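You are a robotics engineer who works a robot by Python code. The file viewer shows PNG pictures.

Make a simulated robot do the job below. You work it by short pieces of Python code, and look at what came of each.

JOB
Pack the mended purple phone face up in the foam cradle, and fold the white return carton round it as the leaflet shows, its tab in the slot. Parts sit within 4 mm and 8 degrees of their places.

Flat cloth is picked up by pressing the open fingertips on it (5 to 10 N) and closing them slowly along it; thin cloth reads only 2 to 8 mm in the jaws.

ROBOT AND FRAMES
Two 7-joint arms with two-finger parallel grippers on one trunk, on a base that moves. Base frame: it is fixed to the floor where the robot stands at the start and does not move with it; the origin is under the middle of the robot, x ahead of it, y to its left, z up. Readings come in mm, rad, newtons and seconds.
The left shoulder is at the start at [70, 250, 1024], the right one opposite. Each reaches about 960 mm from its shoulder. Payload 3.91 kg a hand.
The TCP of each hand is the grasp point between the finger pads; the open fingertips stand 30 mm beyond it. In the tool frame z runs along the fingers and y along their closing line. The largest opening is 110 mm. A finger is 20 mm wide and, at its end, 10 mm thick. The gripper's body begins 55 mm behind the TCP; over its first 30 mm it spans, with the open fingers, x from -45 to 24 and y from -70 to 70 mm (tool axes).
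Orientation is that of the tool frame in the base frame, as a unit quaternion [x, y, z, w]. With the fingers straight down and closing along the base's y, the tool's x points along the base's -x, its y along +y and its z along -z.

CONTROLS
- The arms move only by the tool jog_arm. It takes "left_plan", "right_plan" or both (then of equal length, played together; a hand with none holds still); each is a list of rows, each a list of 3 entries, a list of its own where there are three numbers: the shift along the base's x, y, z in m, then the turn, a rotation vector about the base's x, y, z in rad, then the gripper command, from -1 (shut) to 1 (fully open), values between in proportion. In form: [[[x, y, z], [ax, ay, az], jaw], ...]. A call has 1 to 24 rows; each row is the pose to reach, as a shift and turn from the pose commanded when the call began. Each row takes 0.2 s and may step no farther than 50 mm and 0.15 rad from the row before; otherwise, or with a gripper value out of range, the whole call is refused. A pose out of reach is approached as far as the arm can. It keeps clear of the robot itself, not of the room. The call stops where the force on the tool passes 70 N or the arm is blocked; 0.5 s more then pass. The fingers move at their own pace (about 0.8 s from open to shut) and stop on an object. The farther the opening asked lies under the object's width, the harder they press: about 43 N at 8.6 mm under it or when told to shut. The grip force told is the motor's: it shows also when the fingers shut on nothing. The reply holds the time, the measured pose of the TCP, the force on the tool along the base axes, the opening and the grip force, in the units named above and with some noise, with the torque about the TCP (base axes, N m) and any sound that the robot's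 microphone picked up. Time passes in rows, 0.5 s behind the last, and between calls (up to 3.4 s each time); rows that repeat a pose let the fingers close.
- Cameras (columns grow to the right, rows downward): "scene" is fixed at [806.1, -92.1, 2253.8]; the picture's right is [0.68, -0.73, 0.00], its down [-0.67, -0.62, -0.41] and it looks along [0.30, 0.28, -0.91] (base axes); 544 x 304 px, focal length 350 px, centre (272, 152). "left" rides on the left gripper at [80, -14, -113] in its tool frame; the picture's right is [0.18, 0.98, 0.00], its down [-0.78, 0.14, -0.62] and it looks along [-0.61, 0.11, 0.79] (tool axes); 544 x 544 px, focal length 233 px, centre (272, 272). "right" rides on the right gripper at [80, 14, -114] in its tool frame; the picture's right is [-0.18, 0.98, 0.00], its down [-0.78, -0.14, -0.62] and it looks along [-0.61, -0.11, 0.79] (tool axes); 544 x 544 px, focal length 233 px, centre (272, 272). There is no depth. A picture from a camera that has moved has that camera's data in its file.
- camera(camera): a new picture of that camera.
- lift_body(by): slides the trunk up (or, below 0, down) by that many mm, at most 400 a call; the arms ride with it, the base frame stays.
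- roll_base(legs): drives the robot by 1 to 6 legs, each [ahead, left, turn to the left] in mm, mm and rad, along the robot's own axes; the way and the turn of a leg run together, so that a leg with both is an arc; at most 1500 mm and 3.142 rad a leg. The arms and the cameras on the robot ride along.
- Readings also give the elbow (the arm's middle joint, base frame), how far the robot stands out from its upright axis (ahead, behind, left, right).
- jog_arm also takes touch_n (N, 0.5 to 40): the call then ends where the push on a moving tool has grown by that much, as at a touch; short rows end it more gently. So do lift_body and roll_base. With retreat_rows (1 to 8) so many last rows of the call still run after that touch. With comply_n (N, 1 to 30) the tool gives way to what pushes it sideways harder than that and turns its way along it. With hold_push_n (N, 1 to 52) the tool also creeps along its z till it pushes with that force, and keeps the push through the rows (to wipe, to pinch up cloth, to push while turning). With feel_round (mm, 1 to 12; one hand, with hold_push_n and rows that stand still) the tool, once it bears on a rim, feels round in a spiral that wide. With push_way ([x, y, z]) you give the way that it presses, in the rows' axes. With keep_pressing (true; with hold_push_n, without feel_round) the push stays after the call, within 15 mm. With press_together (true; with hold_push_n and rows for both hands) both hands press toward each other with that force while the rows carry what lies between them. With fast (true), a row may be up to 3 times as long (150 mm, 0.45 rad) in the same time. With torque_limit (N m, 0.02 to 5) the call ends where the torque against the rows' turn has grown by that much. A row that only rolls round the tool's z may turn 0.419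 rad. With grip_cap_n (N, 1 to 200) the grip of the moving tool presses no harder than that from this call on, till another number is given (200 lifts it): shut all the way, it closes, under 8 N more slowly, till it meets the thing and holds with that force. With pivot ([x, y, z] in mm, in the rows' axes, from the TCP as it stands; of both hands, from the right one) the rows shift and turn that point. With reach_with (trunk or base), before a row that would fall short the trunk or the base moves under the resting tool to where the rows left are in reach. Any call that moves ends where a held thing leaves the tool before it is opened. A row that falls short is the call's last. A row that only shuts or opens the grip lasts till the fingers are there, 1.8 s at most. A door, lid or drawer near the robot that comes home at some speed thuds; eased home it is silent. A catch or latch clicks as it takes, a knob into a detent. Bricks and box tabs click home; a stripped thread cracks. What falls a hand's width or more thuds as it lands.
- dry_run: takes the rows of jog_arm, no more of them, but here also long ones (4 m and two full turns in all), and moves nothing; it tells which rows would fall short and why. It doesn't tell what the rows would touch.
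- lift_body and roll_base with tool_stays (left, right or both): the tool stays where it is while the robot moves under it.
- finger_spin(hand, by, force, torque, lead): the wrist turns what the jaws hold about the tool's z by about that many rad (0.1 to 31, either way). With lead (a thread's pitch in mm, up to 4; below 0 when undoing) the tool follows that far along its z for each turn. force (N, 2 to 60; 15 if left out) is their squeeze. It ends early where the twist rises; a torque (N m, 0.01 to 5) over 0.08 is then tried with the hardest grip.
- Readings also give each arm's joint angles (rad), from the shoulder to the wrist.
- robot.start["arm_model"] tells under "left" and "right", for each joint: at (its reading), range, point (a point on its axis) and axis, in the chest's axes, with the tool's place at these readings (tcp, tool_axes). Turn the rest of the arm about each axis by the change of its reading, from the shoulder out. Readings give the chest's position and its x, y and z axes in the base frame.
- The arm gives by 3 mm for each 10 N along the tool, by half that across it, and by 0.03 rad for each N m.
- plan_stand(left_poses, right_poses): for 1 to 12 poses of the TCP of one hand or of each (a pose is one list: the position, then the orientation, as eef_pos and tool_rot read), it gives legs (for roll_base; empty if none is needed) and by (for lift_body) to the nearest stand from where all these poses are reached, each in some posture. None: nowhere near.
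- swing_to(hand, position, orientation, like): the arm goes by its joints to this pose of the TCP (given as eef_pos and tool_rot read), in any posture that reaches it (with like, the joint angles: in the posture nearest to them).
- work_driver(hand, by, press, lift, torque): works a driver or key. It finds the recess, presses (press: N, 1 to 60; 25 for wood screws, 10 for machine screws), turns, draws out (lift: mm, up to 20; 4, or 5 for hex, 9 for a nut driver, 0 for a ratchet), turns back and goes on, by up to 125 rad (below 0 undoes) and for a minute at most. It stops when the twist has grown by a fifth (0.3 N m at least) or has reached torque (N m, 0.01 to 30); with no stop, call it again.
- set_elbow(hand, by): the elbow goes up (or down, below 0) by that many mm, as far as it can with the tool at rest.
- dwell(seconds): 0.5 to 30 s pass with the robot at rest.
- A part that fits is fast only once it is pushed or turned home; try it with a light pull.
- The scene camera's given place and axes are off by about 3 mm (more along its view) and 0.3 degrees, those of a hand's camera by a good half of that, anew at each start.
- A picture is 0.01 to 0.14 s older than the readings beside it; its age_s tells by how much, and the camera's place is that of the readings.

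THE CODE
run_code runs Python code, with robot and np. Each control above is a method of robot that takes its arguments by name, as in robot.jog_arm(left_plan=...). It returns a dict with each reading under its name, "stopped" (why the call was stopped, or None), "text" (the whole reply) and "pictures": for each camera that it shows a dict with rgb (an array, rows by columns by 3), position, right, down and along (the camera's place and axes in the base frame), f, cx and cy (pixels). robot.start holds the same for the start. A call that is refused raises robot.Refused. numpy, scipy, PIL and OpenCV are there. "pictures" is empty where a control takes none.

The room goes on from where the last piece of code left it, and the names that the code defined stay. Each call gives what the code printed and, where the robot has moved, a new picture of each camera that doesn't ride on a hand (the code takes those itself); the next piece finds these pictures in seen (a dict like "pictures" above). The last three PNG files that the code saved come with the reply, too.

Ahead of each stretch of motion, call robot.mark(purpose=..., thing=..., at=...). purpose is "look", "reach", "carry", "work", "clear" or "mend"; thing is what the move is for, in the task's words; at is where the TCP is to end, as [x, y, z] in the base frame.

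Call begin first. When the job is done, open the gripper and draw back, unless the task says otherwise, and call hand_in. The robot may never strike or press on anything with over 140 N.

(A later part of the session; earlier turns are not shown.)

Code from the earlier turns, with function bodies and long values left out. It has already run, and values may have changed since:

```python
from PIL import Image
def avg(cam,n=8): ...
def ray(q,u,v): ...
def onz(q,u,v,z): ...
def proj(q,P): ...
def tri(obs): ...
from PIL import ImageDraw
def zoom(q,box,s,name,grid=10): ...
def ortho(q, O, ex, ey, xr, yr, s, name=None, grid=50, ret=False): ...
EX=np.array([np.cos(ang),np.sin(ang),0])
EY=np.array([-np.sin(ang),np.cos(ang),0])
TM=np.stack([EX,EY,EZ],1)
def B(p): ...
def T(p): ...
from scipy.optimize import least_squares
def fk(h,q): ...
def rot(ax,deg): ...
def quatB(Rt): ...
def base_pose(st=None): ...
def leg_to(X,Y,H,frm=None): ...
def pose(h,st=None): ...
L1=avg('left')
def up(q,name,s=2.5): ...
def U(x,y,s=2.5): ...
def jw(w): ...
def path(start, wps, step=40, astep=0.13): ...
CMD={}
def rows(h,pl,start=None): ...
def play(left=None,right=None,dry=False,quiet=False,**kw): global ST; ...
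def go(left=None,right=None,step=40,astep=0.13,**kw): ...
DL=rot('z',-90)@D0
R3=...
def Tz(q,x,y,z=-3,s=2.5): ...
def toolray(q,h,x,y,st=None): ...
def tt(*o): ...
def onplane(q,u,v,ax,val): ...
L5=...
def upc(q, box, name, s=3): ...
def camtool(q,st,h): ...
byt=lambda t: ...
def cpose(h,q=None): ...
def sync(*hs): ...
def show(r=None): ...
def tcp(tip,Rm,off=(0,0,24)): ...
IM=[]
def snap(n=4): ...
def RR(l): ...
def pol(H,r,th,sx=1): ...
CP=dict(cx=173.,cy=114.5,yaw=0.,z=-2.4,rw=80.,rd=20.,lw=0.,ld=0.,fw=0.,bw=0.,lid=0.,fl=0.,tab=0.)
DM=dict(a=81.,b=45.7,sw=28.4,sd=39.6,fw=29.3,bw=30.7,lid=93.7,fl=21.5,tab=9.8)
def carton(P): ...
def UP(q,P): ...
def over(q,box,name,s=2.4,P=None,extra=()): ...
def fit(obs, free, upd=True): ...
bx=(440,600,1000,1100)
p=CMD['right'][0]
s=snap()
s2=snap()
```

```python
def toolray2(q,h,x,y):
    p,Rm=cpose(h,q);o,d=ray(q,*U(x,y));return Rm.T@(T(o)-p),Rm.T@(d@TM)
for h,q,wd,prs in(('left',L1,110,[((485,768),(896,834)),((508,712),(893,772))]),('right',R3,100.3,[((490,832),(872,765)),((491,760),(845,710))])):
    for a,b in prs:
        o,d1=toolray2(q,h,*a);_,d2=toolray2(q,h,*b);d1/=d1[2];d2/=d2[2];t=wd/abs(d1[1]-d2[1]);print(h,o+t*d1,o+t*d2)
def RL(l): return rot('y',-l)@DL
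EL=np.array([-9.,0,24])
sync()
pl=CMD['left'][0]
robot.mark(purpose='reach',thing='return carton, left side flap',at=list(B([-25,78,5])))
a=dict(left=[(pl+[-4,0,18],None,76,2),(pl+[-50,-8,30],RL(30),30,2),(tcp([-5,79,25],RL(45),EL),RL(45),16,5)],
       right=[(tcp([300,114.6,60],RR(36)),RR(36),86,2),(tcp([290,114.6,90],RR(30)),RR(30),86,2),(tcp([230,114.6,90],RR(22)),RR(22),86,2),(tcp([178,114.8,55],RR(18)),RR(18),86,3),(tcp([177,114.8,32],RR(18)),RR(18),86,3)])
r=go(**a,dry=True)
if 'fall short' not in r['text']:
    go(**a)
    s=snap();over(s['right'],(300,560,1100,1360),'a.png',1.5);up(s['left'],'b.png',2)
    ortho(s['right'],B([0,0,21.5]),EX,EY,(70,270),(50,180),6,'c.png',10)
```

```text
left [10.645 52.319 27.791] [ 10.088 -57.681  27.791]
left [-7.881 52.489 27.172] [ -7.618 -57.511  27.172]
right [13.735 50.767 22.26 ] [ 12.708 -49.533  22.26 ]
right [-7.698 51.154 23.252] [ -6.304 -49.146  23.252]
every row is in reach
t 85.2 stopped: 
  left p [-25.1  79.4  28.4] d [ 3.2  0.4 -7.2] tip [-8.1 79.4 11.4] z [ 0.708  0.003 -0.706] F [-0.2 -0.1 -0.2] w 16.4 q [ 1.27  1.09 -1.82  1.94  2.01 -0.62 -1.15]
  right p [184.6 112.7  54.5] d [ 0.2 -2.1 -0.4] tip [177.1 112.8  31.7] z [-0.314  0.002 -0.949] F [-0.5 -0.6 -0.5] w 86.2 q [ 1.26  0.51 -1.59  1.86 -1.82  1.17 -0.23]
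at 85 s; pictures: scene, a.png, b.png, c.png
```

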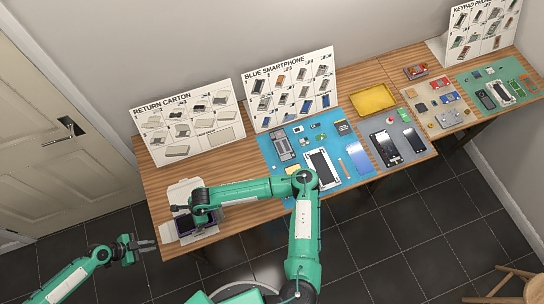

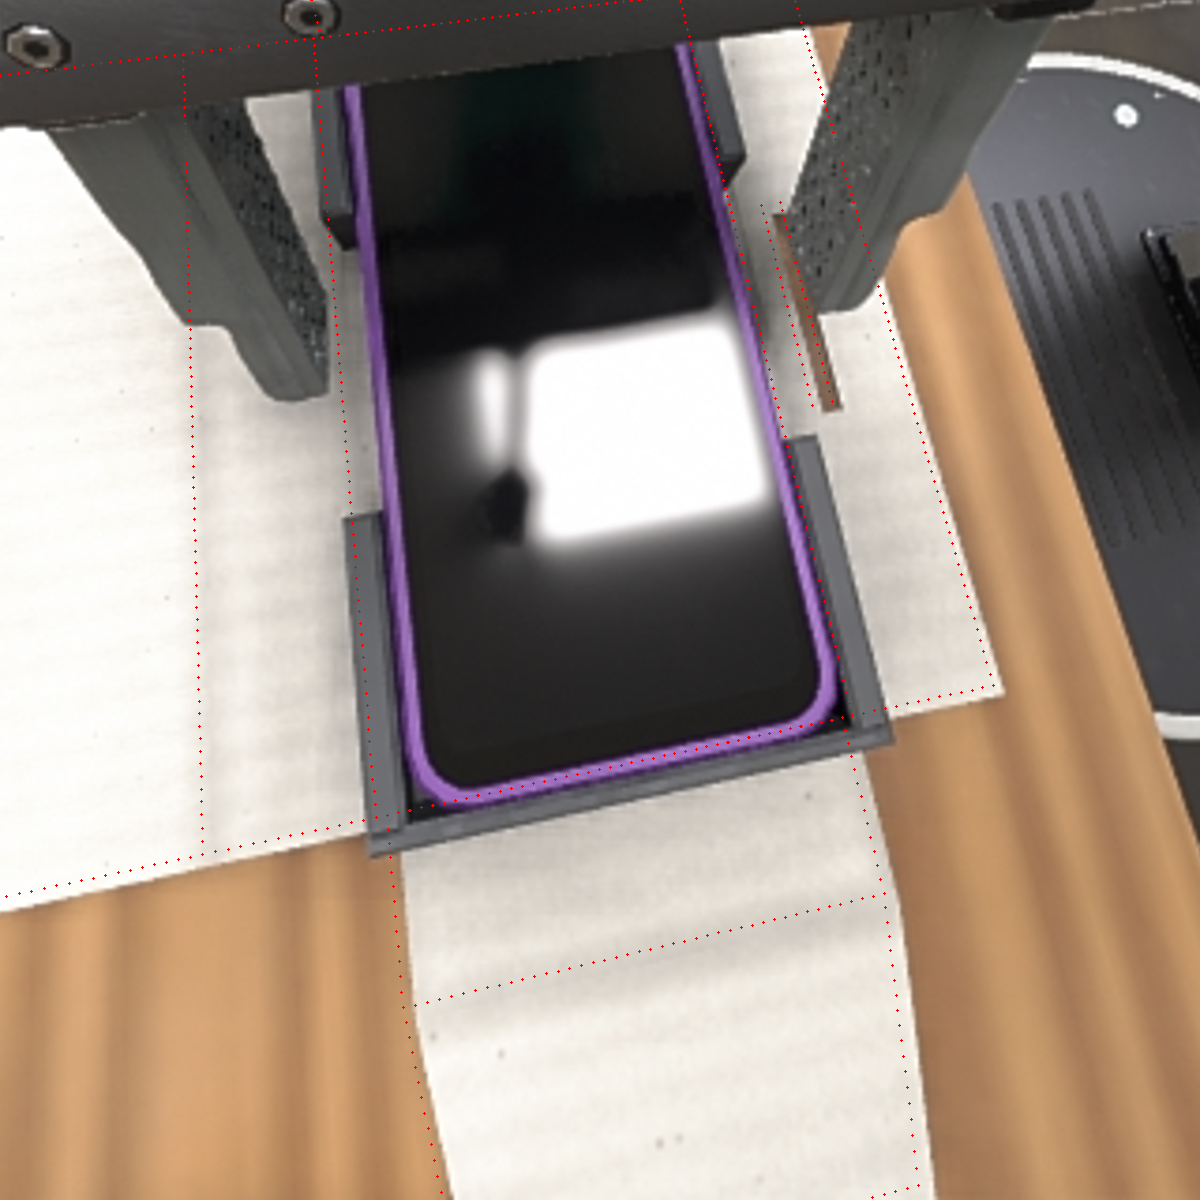

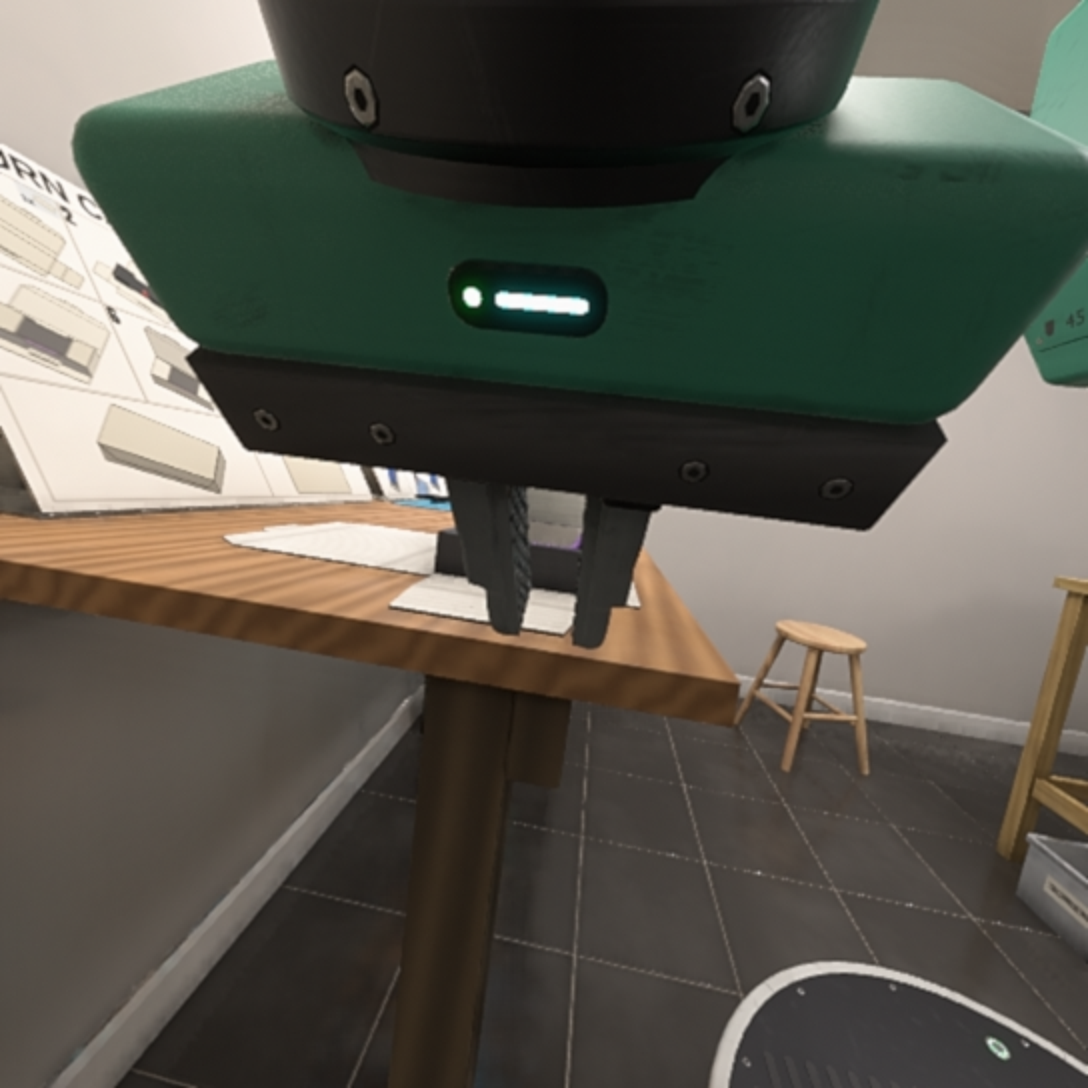

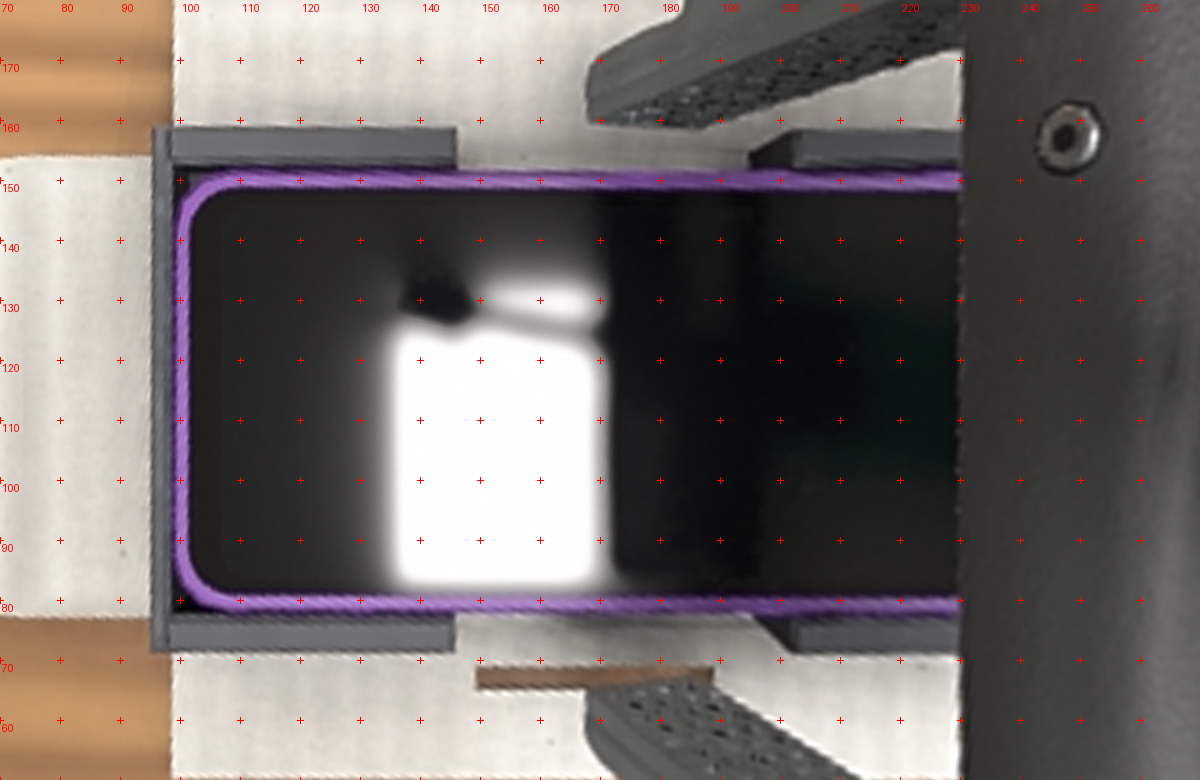

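```python
print('table edge L5',Tz(L5,1007,1085),Tz(L5,500,982),Tz(L5,0,882),'flap',Tz(L5,789,984,-2),Tz(L5,569,944,-2),'front',Tz(L5,871,858,-2),Tz(L5,912,780))
print(tt((L5,*U(1007,1085)),(s['left'],*U(740,684,2))),tt((L5,*U(569,944)),(s['left'],*U(389,607,2))))
EL=np.array([-8.5,-2.6,27.5]);TL=np.array([1.3,-2.6,27.5]);TR=np.array([2.7,0.8,23.5]);ER=np.array([12.7,0.8,23.5])
sync()
robot.mark(purpose='reach',thing='purple phone in the cradle (hold it down)',at=list(B([182,115,38])))
go(right=[(tcp([174,114.7,15],RR(18),TR),RR(18),86,3),(None,None,60,3)],grip_cap_n=22)
s=snap();ortho(s['right'],B([0,0,21.5]),EX,EY,(70,270),(50,180),6,'c.png',10)
```

```text
table edge L5 [ 4.9  9.2 -3. ] [  3.9 163.7  -3. ] [  2.  346.5  -3. ] flap [22.8 72.4 -2. ] [ 21.3 146.9  -2. ] front [89.9 37.5 -2. ] [155.3   8.3  -3. ]
(array([  9.9,   5.8, -10.6]), array([0.5, 0.5])) (array([ 26.2, 149.1,  -8.8]), array([0.4, 0.4]))
t 87.5 stopped: 
  left p [-25.2  79.4  28.2] d [-0.1 -0.  -0.1] tip [-8.2 79.4 11.3] z [ 0.708  0.003 -0.706] Fm [-0.2 -0.   0.4] w 16.4 q [ 1.27  1.09 -1.82  1.94  2.01 -0.62 -1.15]
  right p [184.4 114.9  36.2] d [ 0.6  1.  -0.3] tip [177.1 114.8  13.4] z [-0.308 -0.004 -0.951] Fm [ 0.6  0.2 -0.1] w 73.5 q [ 1.24  0.5  -1.6   1.83 -1.83  1.16 -0.24]
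at 88 s; pictures: scene, c.png
```

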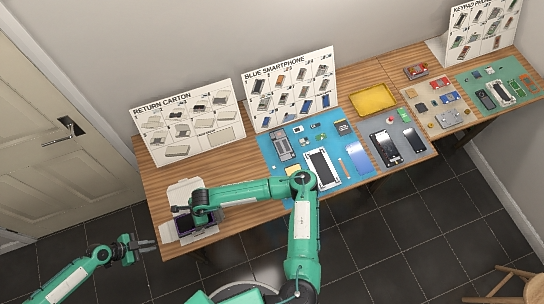

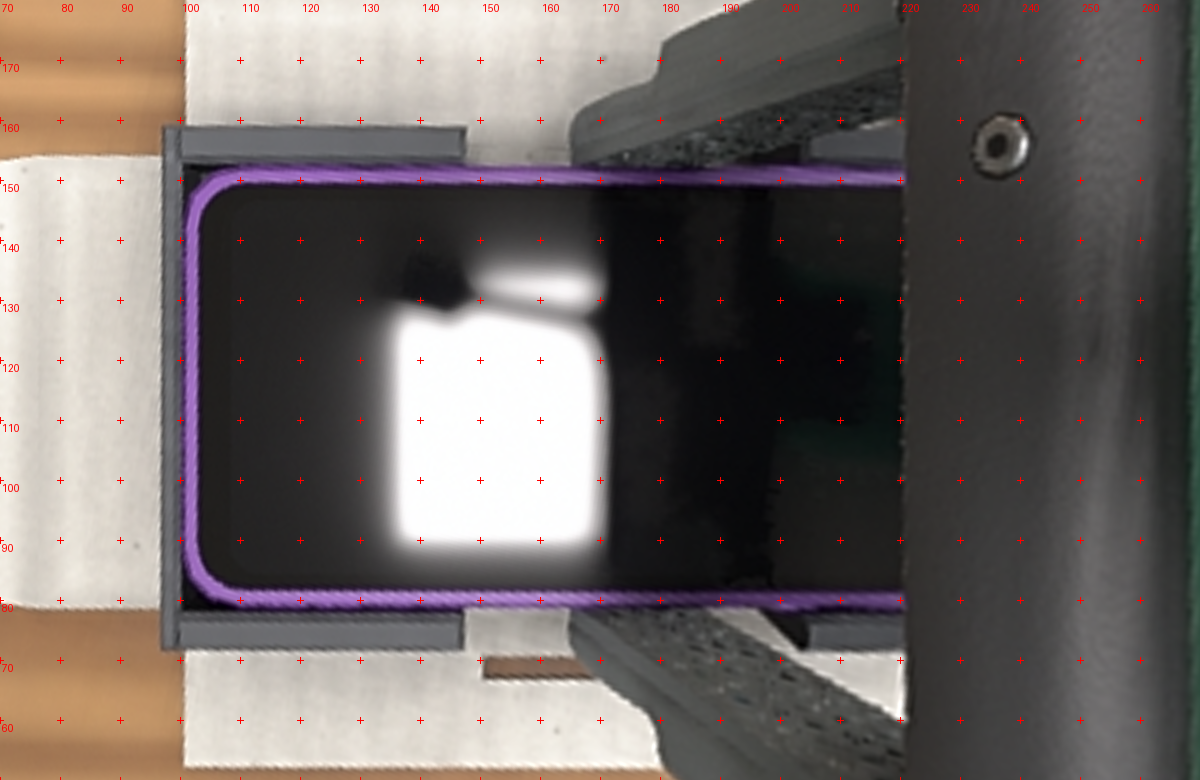

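```python
robot.mark(purpose='work',thing='return carton (slide its flaps over the table edge)',at=list(B([158,79,35])))
p=CMD['right'][0]
go(left=[(tcp([1,78.5,-14],RL(45),EL),RL(45),16,4)],right=[(p+[0,0,-2],None,60,2),(p+[-26,-36,-2],None,60,7),(None,None,60,2)])
s=snap();ortho(s['right'],B([0,0,21.5]),EX,EY,(44,244),(-6,144),6,'c.png',10);ortho(s['right'],B([0,0,-2]),EX,EY,(-10,200),(-16,144),6,'b.png',10);upc(s['left'],(400,580,1000,940),'a.png',2.4)
```

```text
t 89.8 stopped: 
  left p [-27.1  81.1   1.1] d [-2.6 -0.   1.7] tip [-10.1  80.9 -15.8] z [ 0.709 -0.006 -0.705] Fm [-0.3 -0.2  0.2] w 16.4 q [ 1.24  1.05 -1.84  1.89  2.04 -0.6  -1.22]
  right p [156.1  80.1  37.3] d [-1.7  2.2  2.8] tip [148.8  80.   14.5] z [-0.308 -0.004 -0.951] Fm [1.2 1.  2.8] w 73.5 q [ 1.23  0.45 -1.63  1.89 -1.89  1.16 -0.12]
at 90 s; pictures: scene, c.png, b.png, a.png
```

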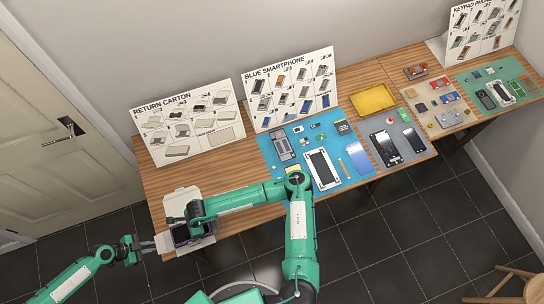

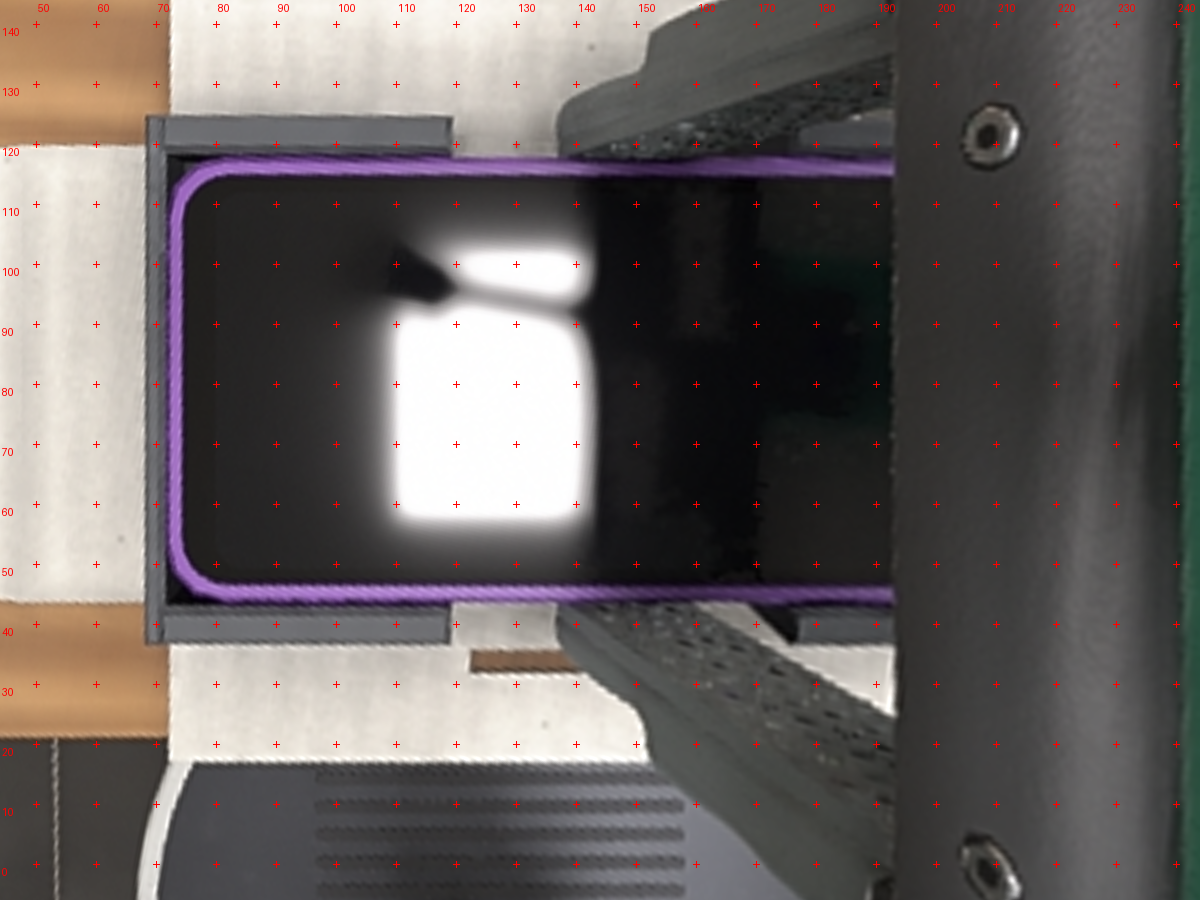

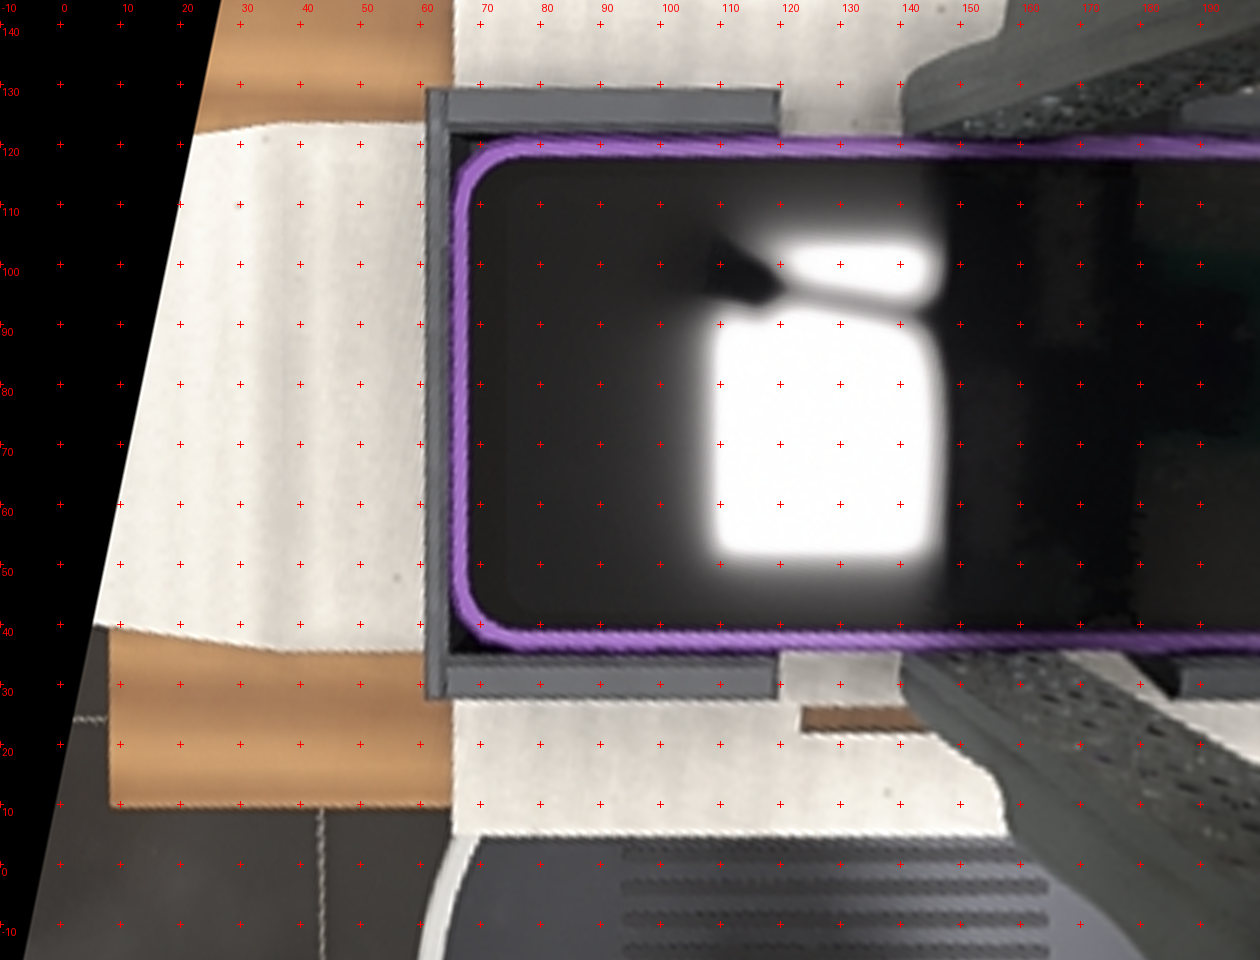

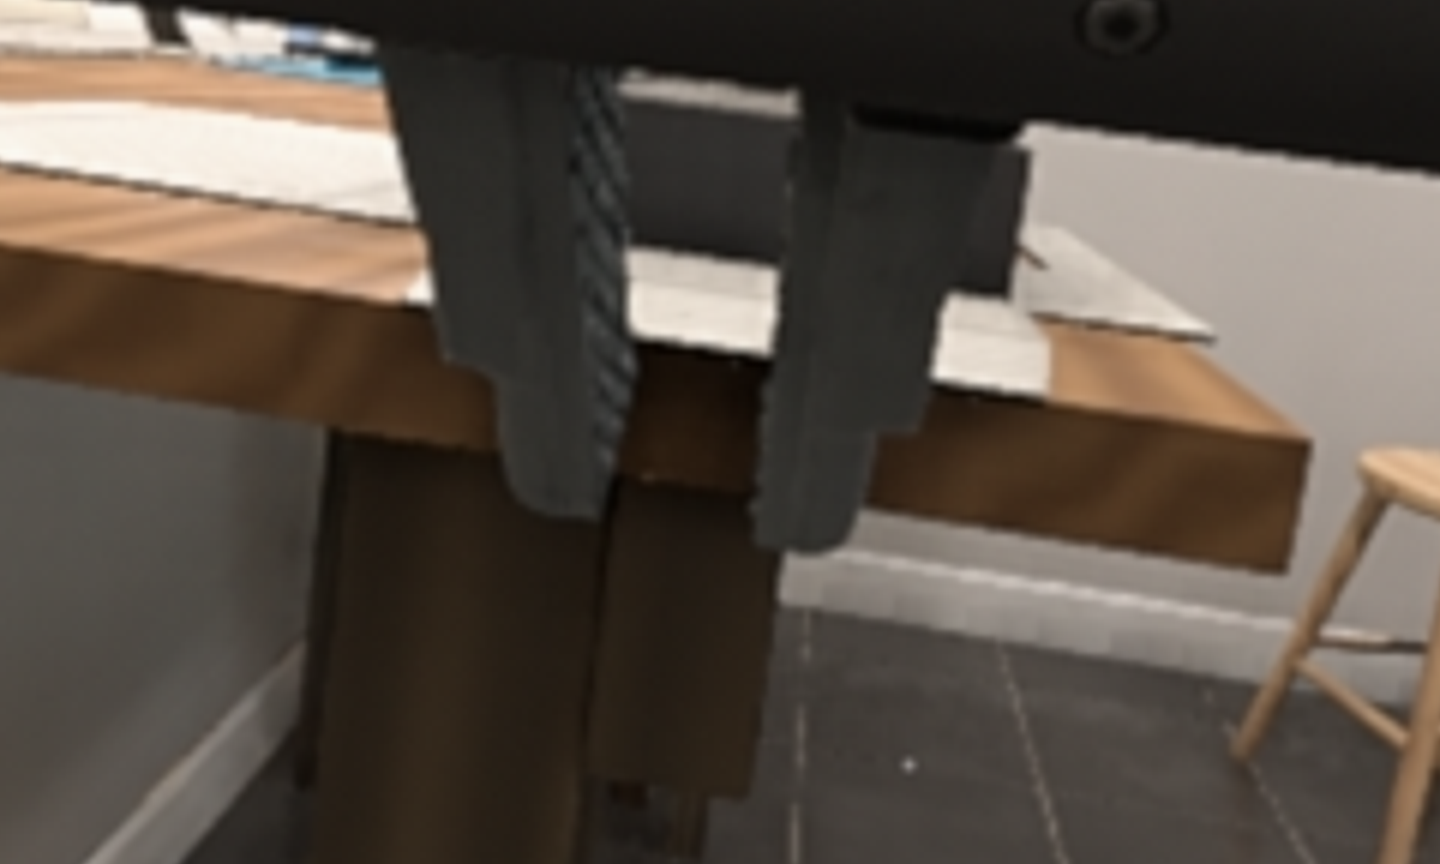

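```python
CP.update(cx=146.5,cy=79.5,yaw=0,rw=67,rd=10)
robot.mark(purpose='work',thing='return carton, left side flap',at=list(B([42,80,33])))
sync('left');HL=np.array([65.5,79.5,-2.4]);R45=RL(45)
E=[[2.5,79.5,-11],[3,79.5,-5],[3.5,79.5,2]]+[pol(HL,r,th,-1) for r,th in((59,10),(57,20),(56,30),(55,40),(53,50),(42,60),(29,72))]+[[60,79.5,21]]
p=CMD['right'][0]
go(left=[(tcp(e,R45,EL),R45,16) for e in E]+[(None,None,16,2)],right=[(p+[0,0,-1.2],None,60,1)])
s=snap();bl=(440,900,1040,1360);upc(s['right'],bl,'a.png',2.4);upc(s['left'],(400,580,1000,940),'b.png',2.4)
```

```text
t 92.5 stopped: 
  left p [35.9 80.2 35.2] d [ 1.4 -1.9  0.7] tip [52.9 80.3 18.1] z [ 0.705  0.002 -0.709] Fm [-1.3 -1.   3.6] w 16.4 q [ 1.33  0.96 -1.88  1.97  1.88 -0.54 -0.92]
  right p [156.3  80.   37.2] d [-1.5  2.1  3.9] tip [149.   79.9  14.4] z [-0.308 -0.003 -0.951] Fm [1.9 1.5 7. ] w 73.5 q [ 1.23  0.45 -1.63  1.89 -1.89  1.16 -0.12]
at 93 s; pictures: scene, a.png, b.png
```

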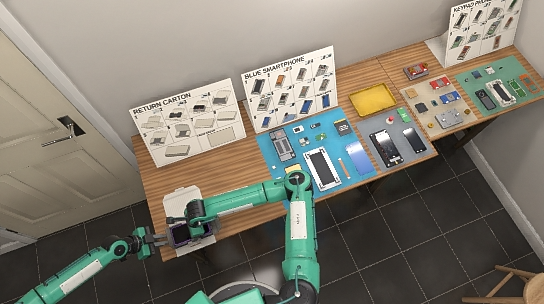

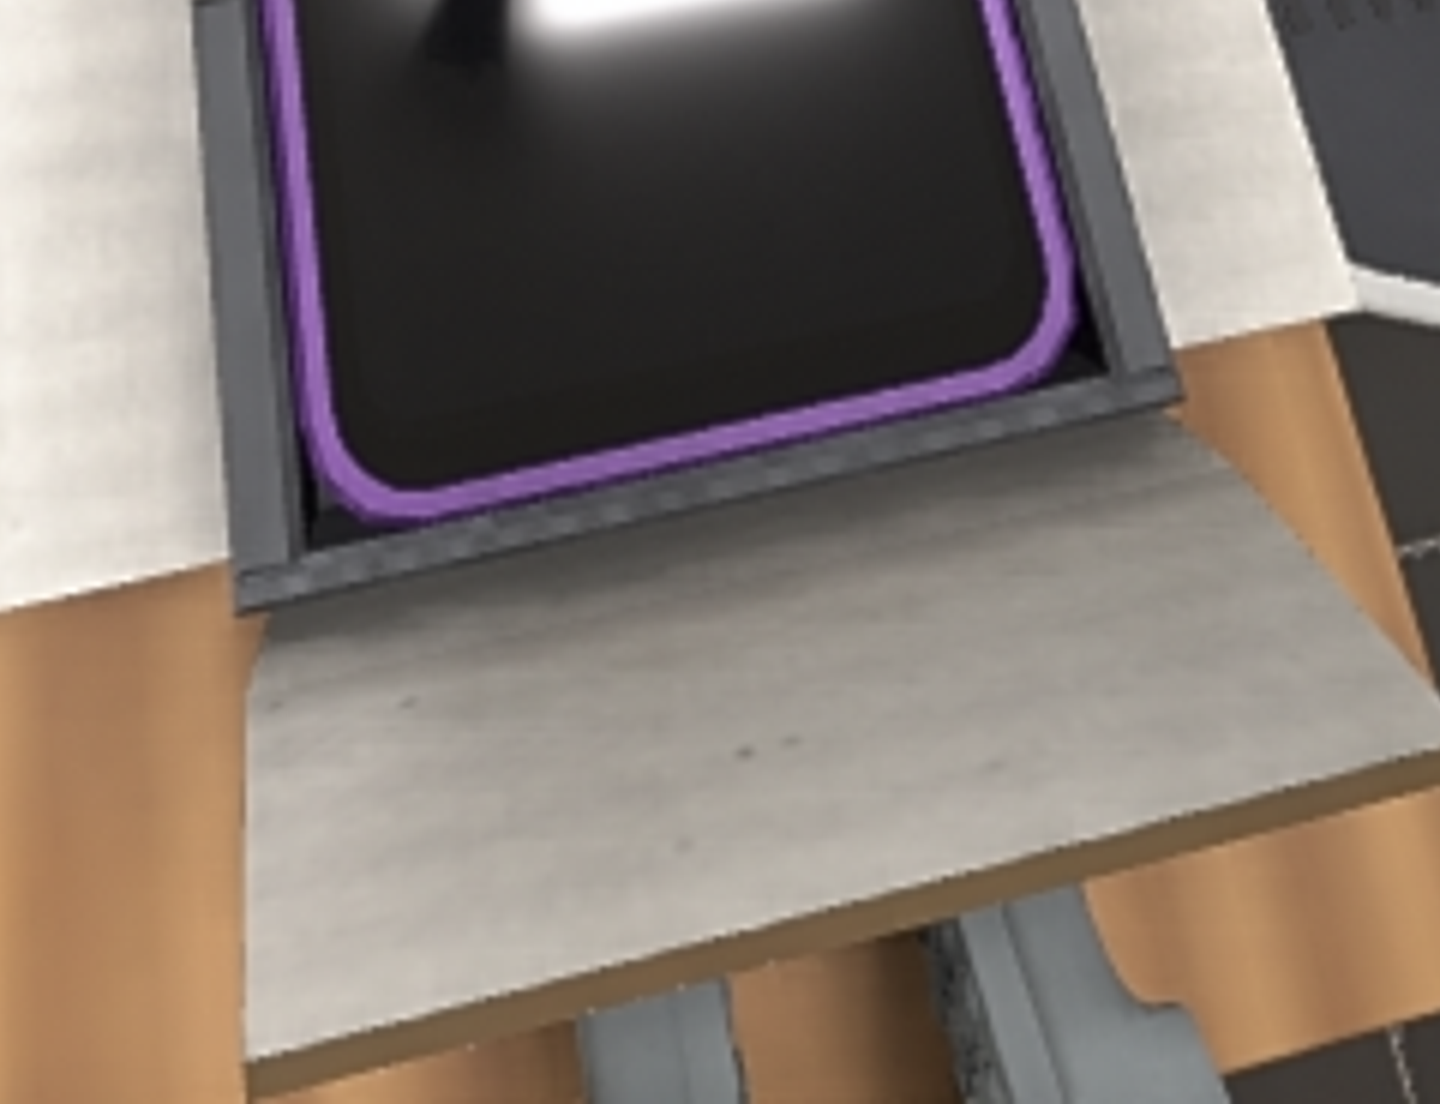

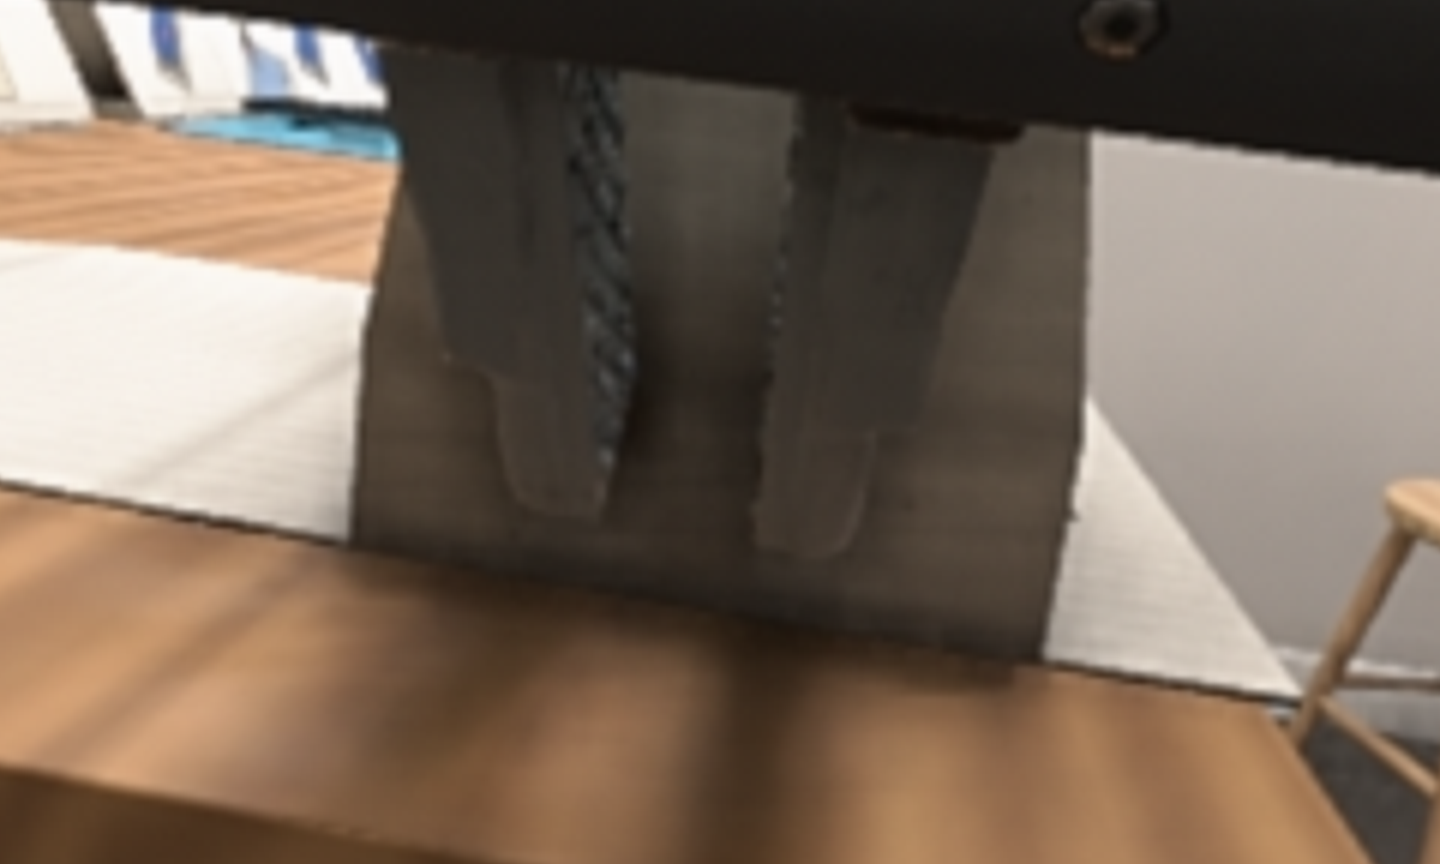

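```python
CP.update(lw=80,ld=5)
fit([(s['right'],bl,2.4,{'fL':(1360,312),'l2B':(246,1083),'l1B':(247,685),'l1F':(1222,458)})],['lw','ld','cx','cy'],False)
bq=(400,580,1000,940)
fit([(s['left'],bq,2.4,{'fL':(1305,700),'l0F':(1041,660),'l0B':(350,543),'l1F':(1085,425),'l1B':(362,335)})],['lw','cx','cy','z'],False)
fit([(IM[-2]['left'],bq,2.4,{'fL':(1216,338),'l2F':(1049,396),'l2B':(402,303)})],['cx','cy','z','lw'],False)
```

```text
{'lw': 89.3, 'ld': -5.6, 'cx': 146.5, 'cy': 79.6} rms px 0.45
{'lw': 86.0, 'cx': 147.9, 'cy': 77.2, 'z': -7.1} rms px 0.81
{'cx': 146.3, 'cy': 77.5, 'z': -7.8, 'lw': -2.9} rms px 0.38
at 93 s; pictures: none, as the robot has not moved
```

```python
p=CMD['left'][0]
go(left=[(p+[-1.5,0,-1],None,16,1),(p+[0,0,-3],None,16,1),(p+[6,0,-3],None,16,2),(None,None,16,3)])
s=snap();upc(s['right'],bl,'a.png',2.4);upc(s['left'],bq,'b.png',2.4)
```

```text
t 94.0 stopped: 
  left p [39.  81.6 29.6] d [-1.6 -0.5 -1.8] tip [55.8 81.7 12.5] z [ 0.7    0.003 -0.714] Fm [-4.  -0.2 -2.2] w 16.4 q [ 1.35  0.94 -1.91  1.97  1.87 -0.52 -0.9 ]
  right p [156.4  80.   37.2] d [-1.4  2.1  3.9] tip [149.1  79.9  14.4] z [-0.308 -0.004 -0.951] Fm [2.8 0.3 7.5] w 73.5 q [ 1.23  0.45 -1.63  1.89 -1.89  1.16 -0.12]
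at 94 s; pictures: scene, a.png, b.png
```

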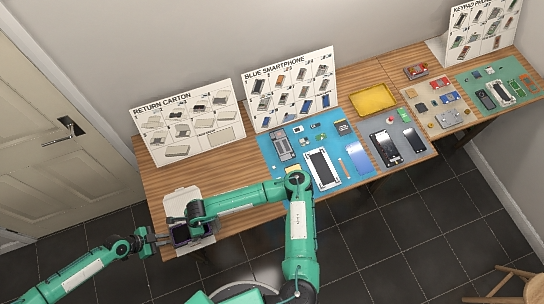

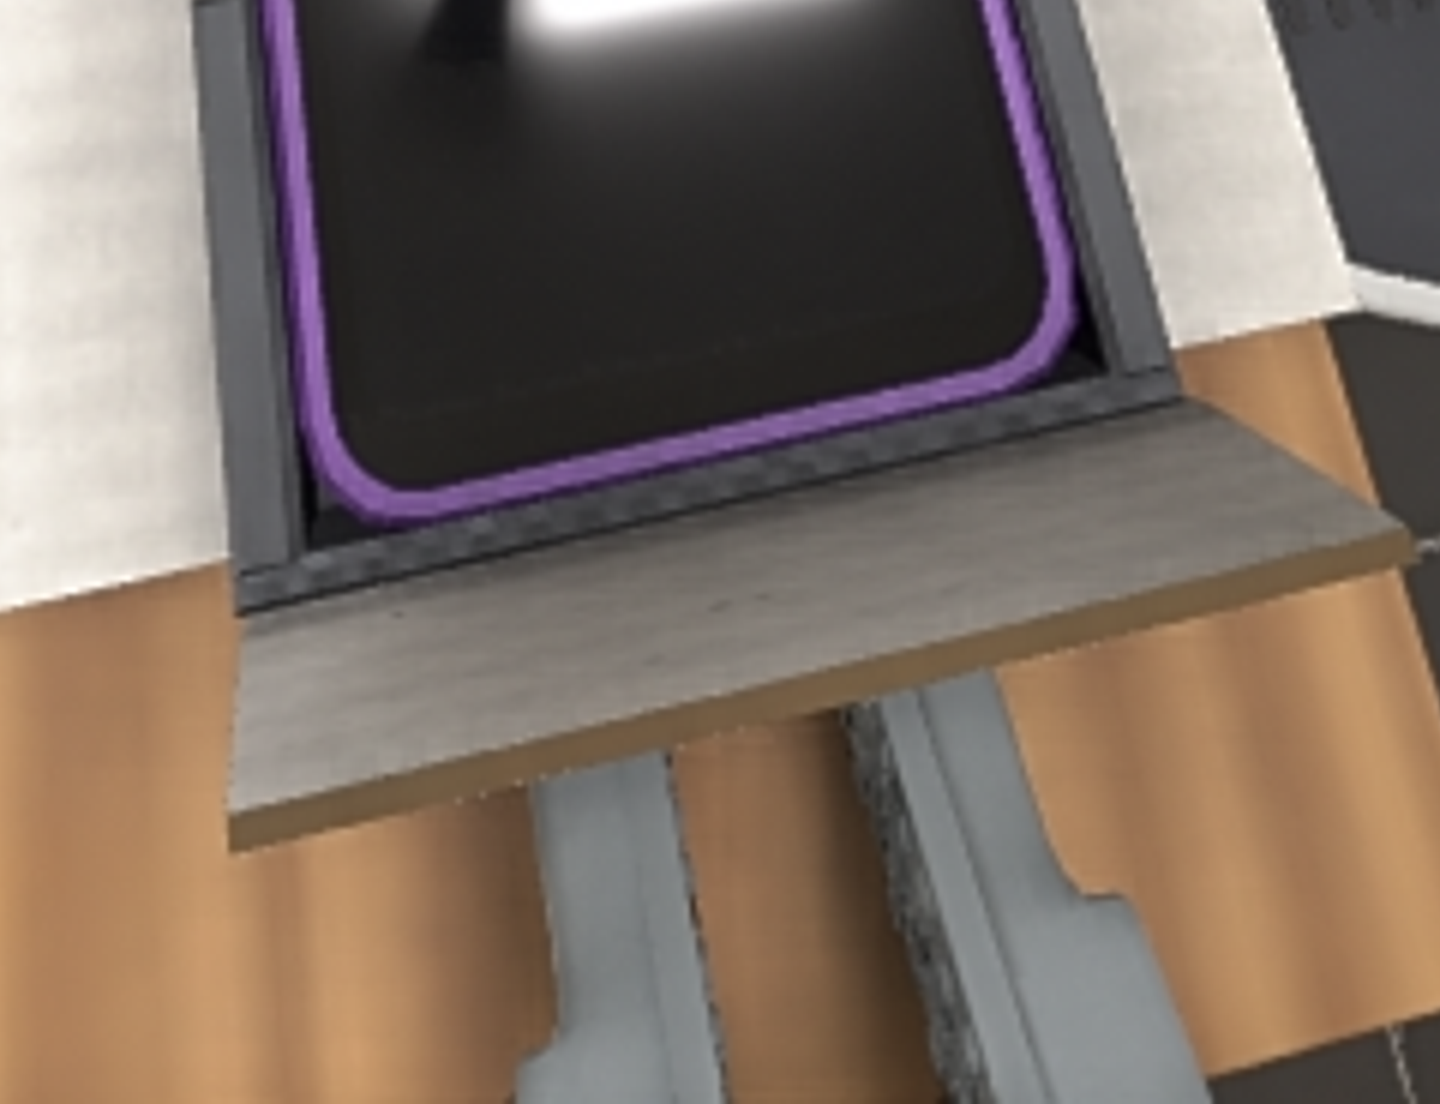

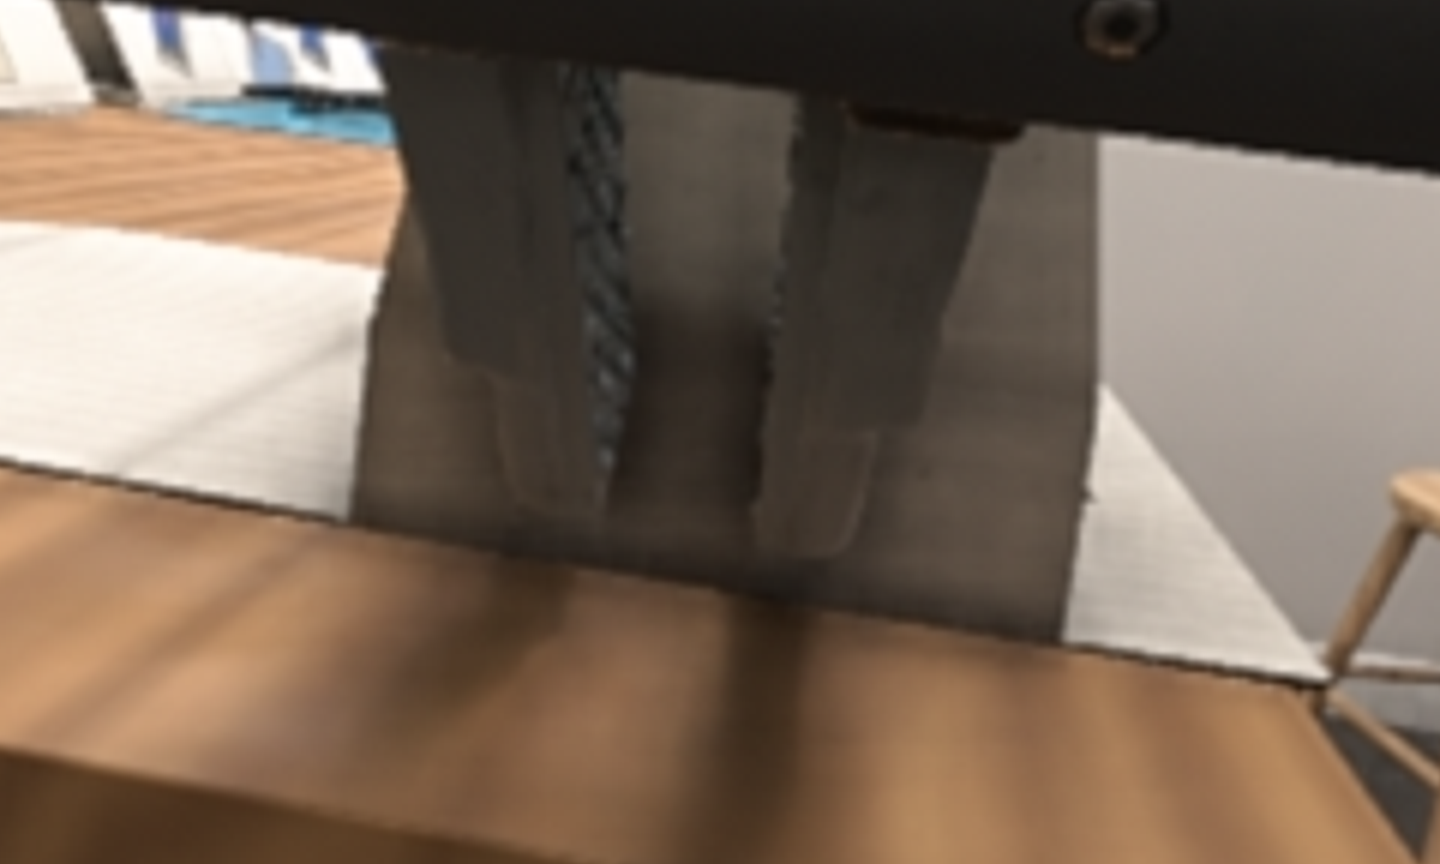

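```python
fit([(s['right'],bl,2.4,{'fL':(1360,311),'l2B':(229,833),'l2F':(1412,545),'l1B':(241,625),'l1F':(1205,405)})],['lw','ld','cx','cy'],False)
robot.mark(purpose='work',thing='return carton, left dust flap',at=list(B([85,78,45])))
CMD['left']=(CMD['left'][0]+[-0.5,-0.5,-1.3],CMD['left'][1])
YL=77.3
go(left=[(tcp([48,YL,26],R45,EL),R45,40,1),(tcp([42,YL,50],R45,EL),R45,44,2)])
s1=snap();upc(s1['right'],(400,900,1200,1360),'a.png',1.8);upc(s1['left'],bq,'b.png',2.4)
E=[(58,55),(72,57),(86,56),(97,52),(105,45),(109,38),(109.5,35)]
go(left=[(tcp([x,YL,z],R45,EL),R45,44) for x,z in E]+[(None,None,44,2)])
s=snap();upc(s['right'],(400,800,1100,1360),'c.png',2)
```

```text
{'lw': 97.5, 'ld': -3.7, 'cx': 146.6, 'cy': 79.6} rms px 0.47
t 95.0 stopped: 
  left p [18.5 79.2 64.3] d [ 1.9 -0.7  0.9] tip [35.3 79.3 47.2] z [ 0.7    0.003 -0.714] F [-0.3  0.2 -0.6] w 44.5 q [ 1.39  1.02 -1.87  2.02  1.91 -0.6  -0.92]
  right p [156.3  79.9  37.2] d [-1.5  2.   3.9] tip [149.   79.8  14.4] z [-0.308 -0.004 -0.952] F [1.5 1.  7.4] w 73.5 q [ 1.23  0.45 -1.63  1.89 -1.89  1.16 -0.12]
t 97.5 stopped: 
  left p [85.7 80.3 50.2] d [1.6 0.4 1.7] tip [102.5  80.3  33.1] z [ 0.701  0.002 -0.713] Fm [-0.   0.3  1.1] w 44.4 q [ 1.4   0.84 -1.92  1.99  1.75 -0.49 -0.7 ]
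  right p [156.3  79.9  37.2] d [-1.5  2.   3.9] tip [148.9  79.8  14.4] z [-0.308 -0.004 -0.951] Fm [1.  0.5 7.1] w 73.5 q [ 1.23  0.45 -1.63  1.89 -1.89  1.16 -0.12]
at 98 s; pictures: scene, a.png, b.png, c.png
```

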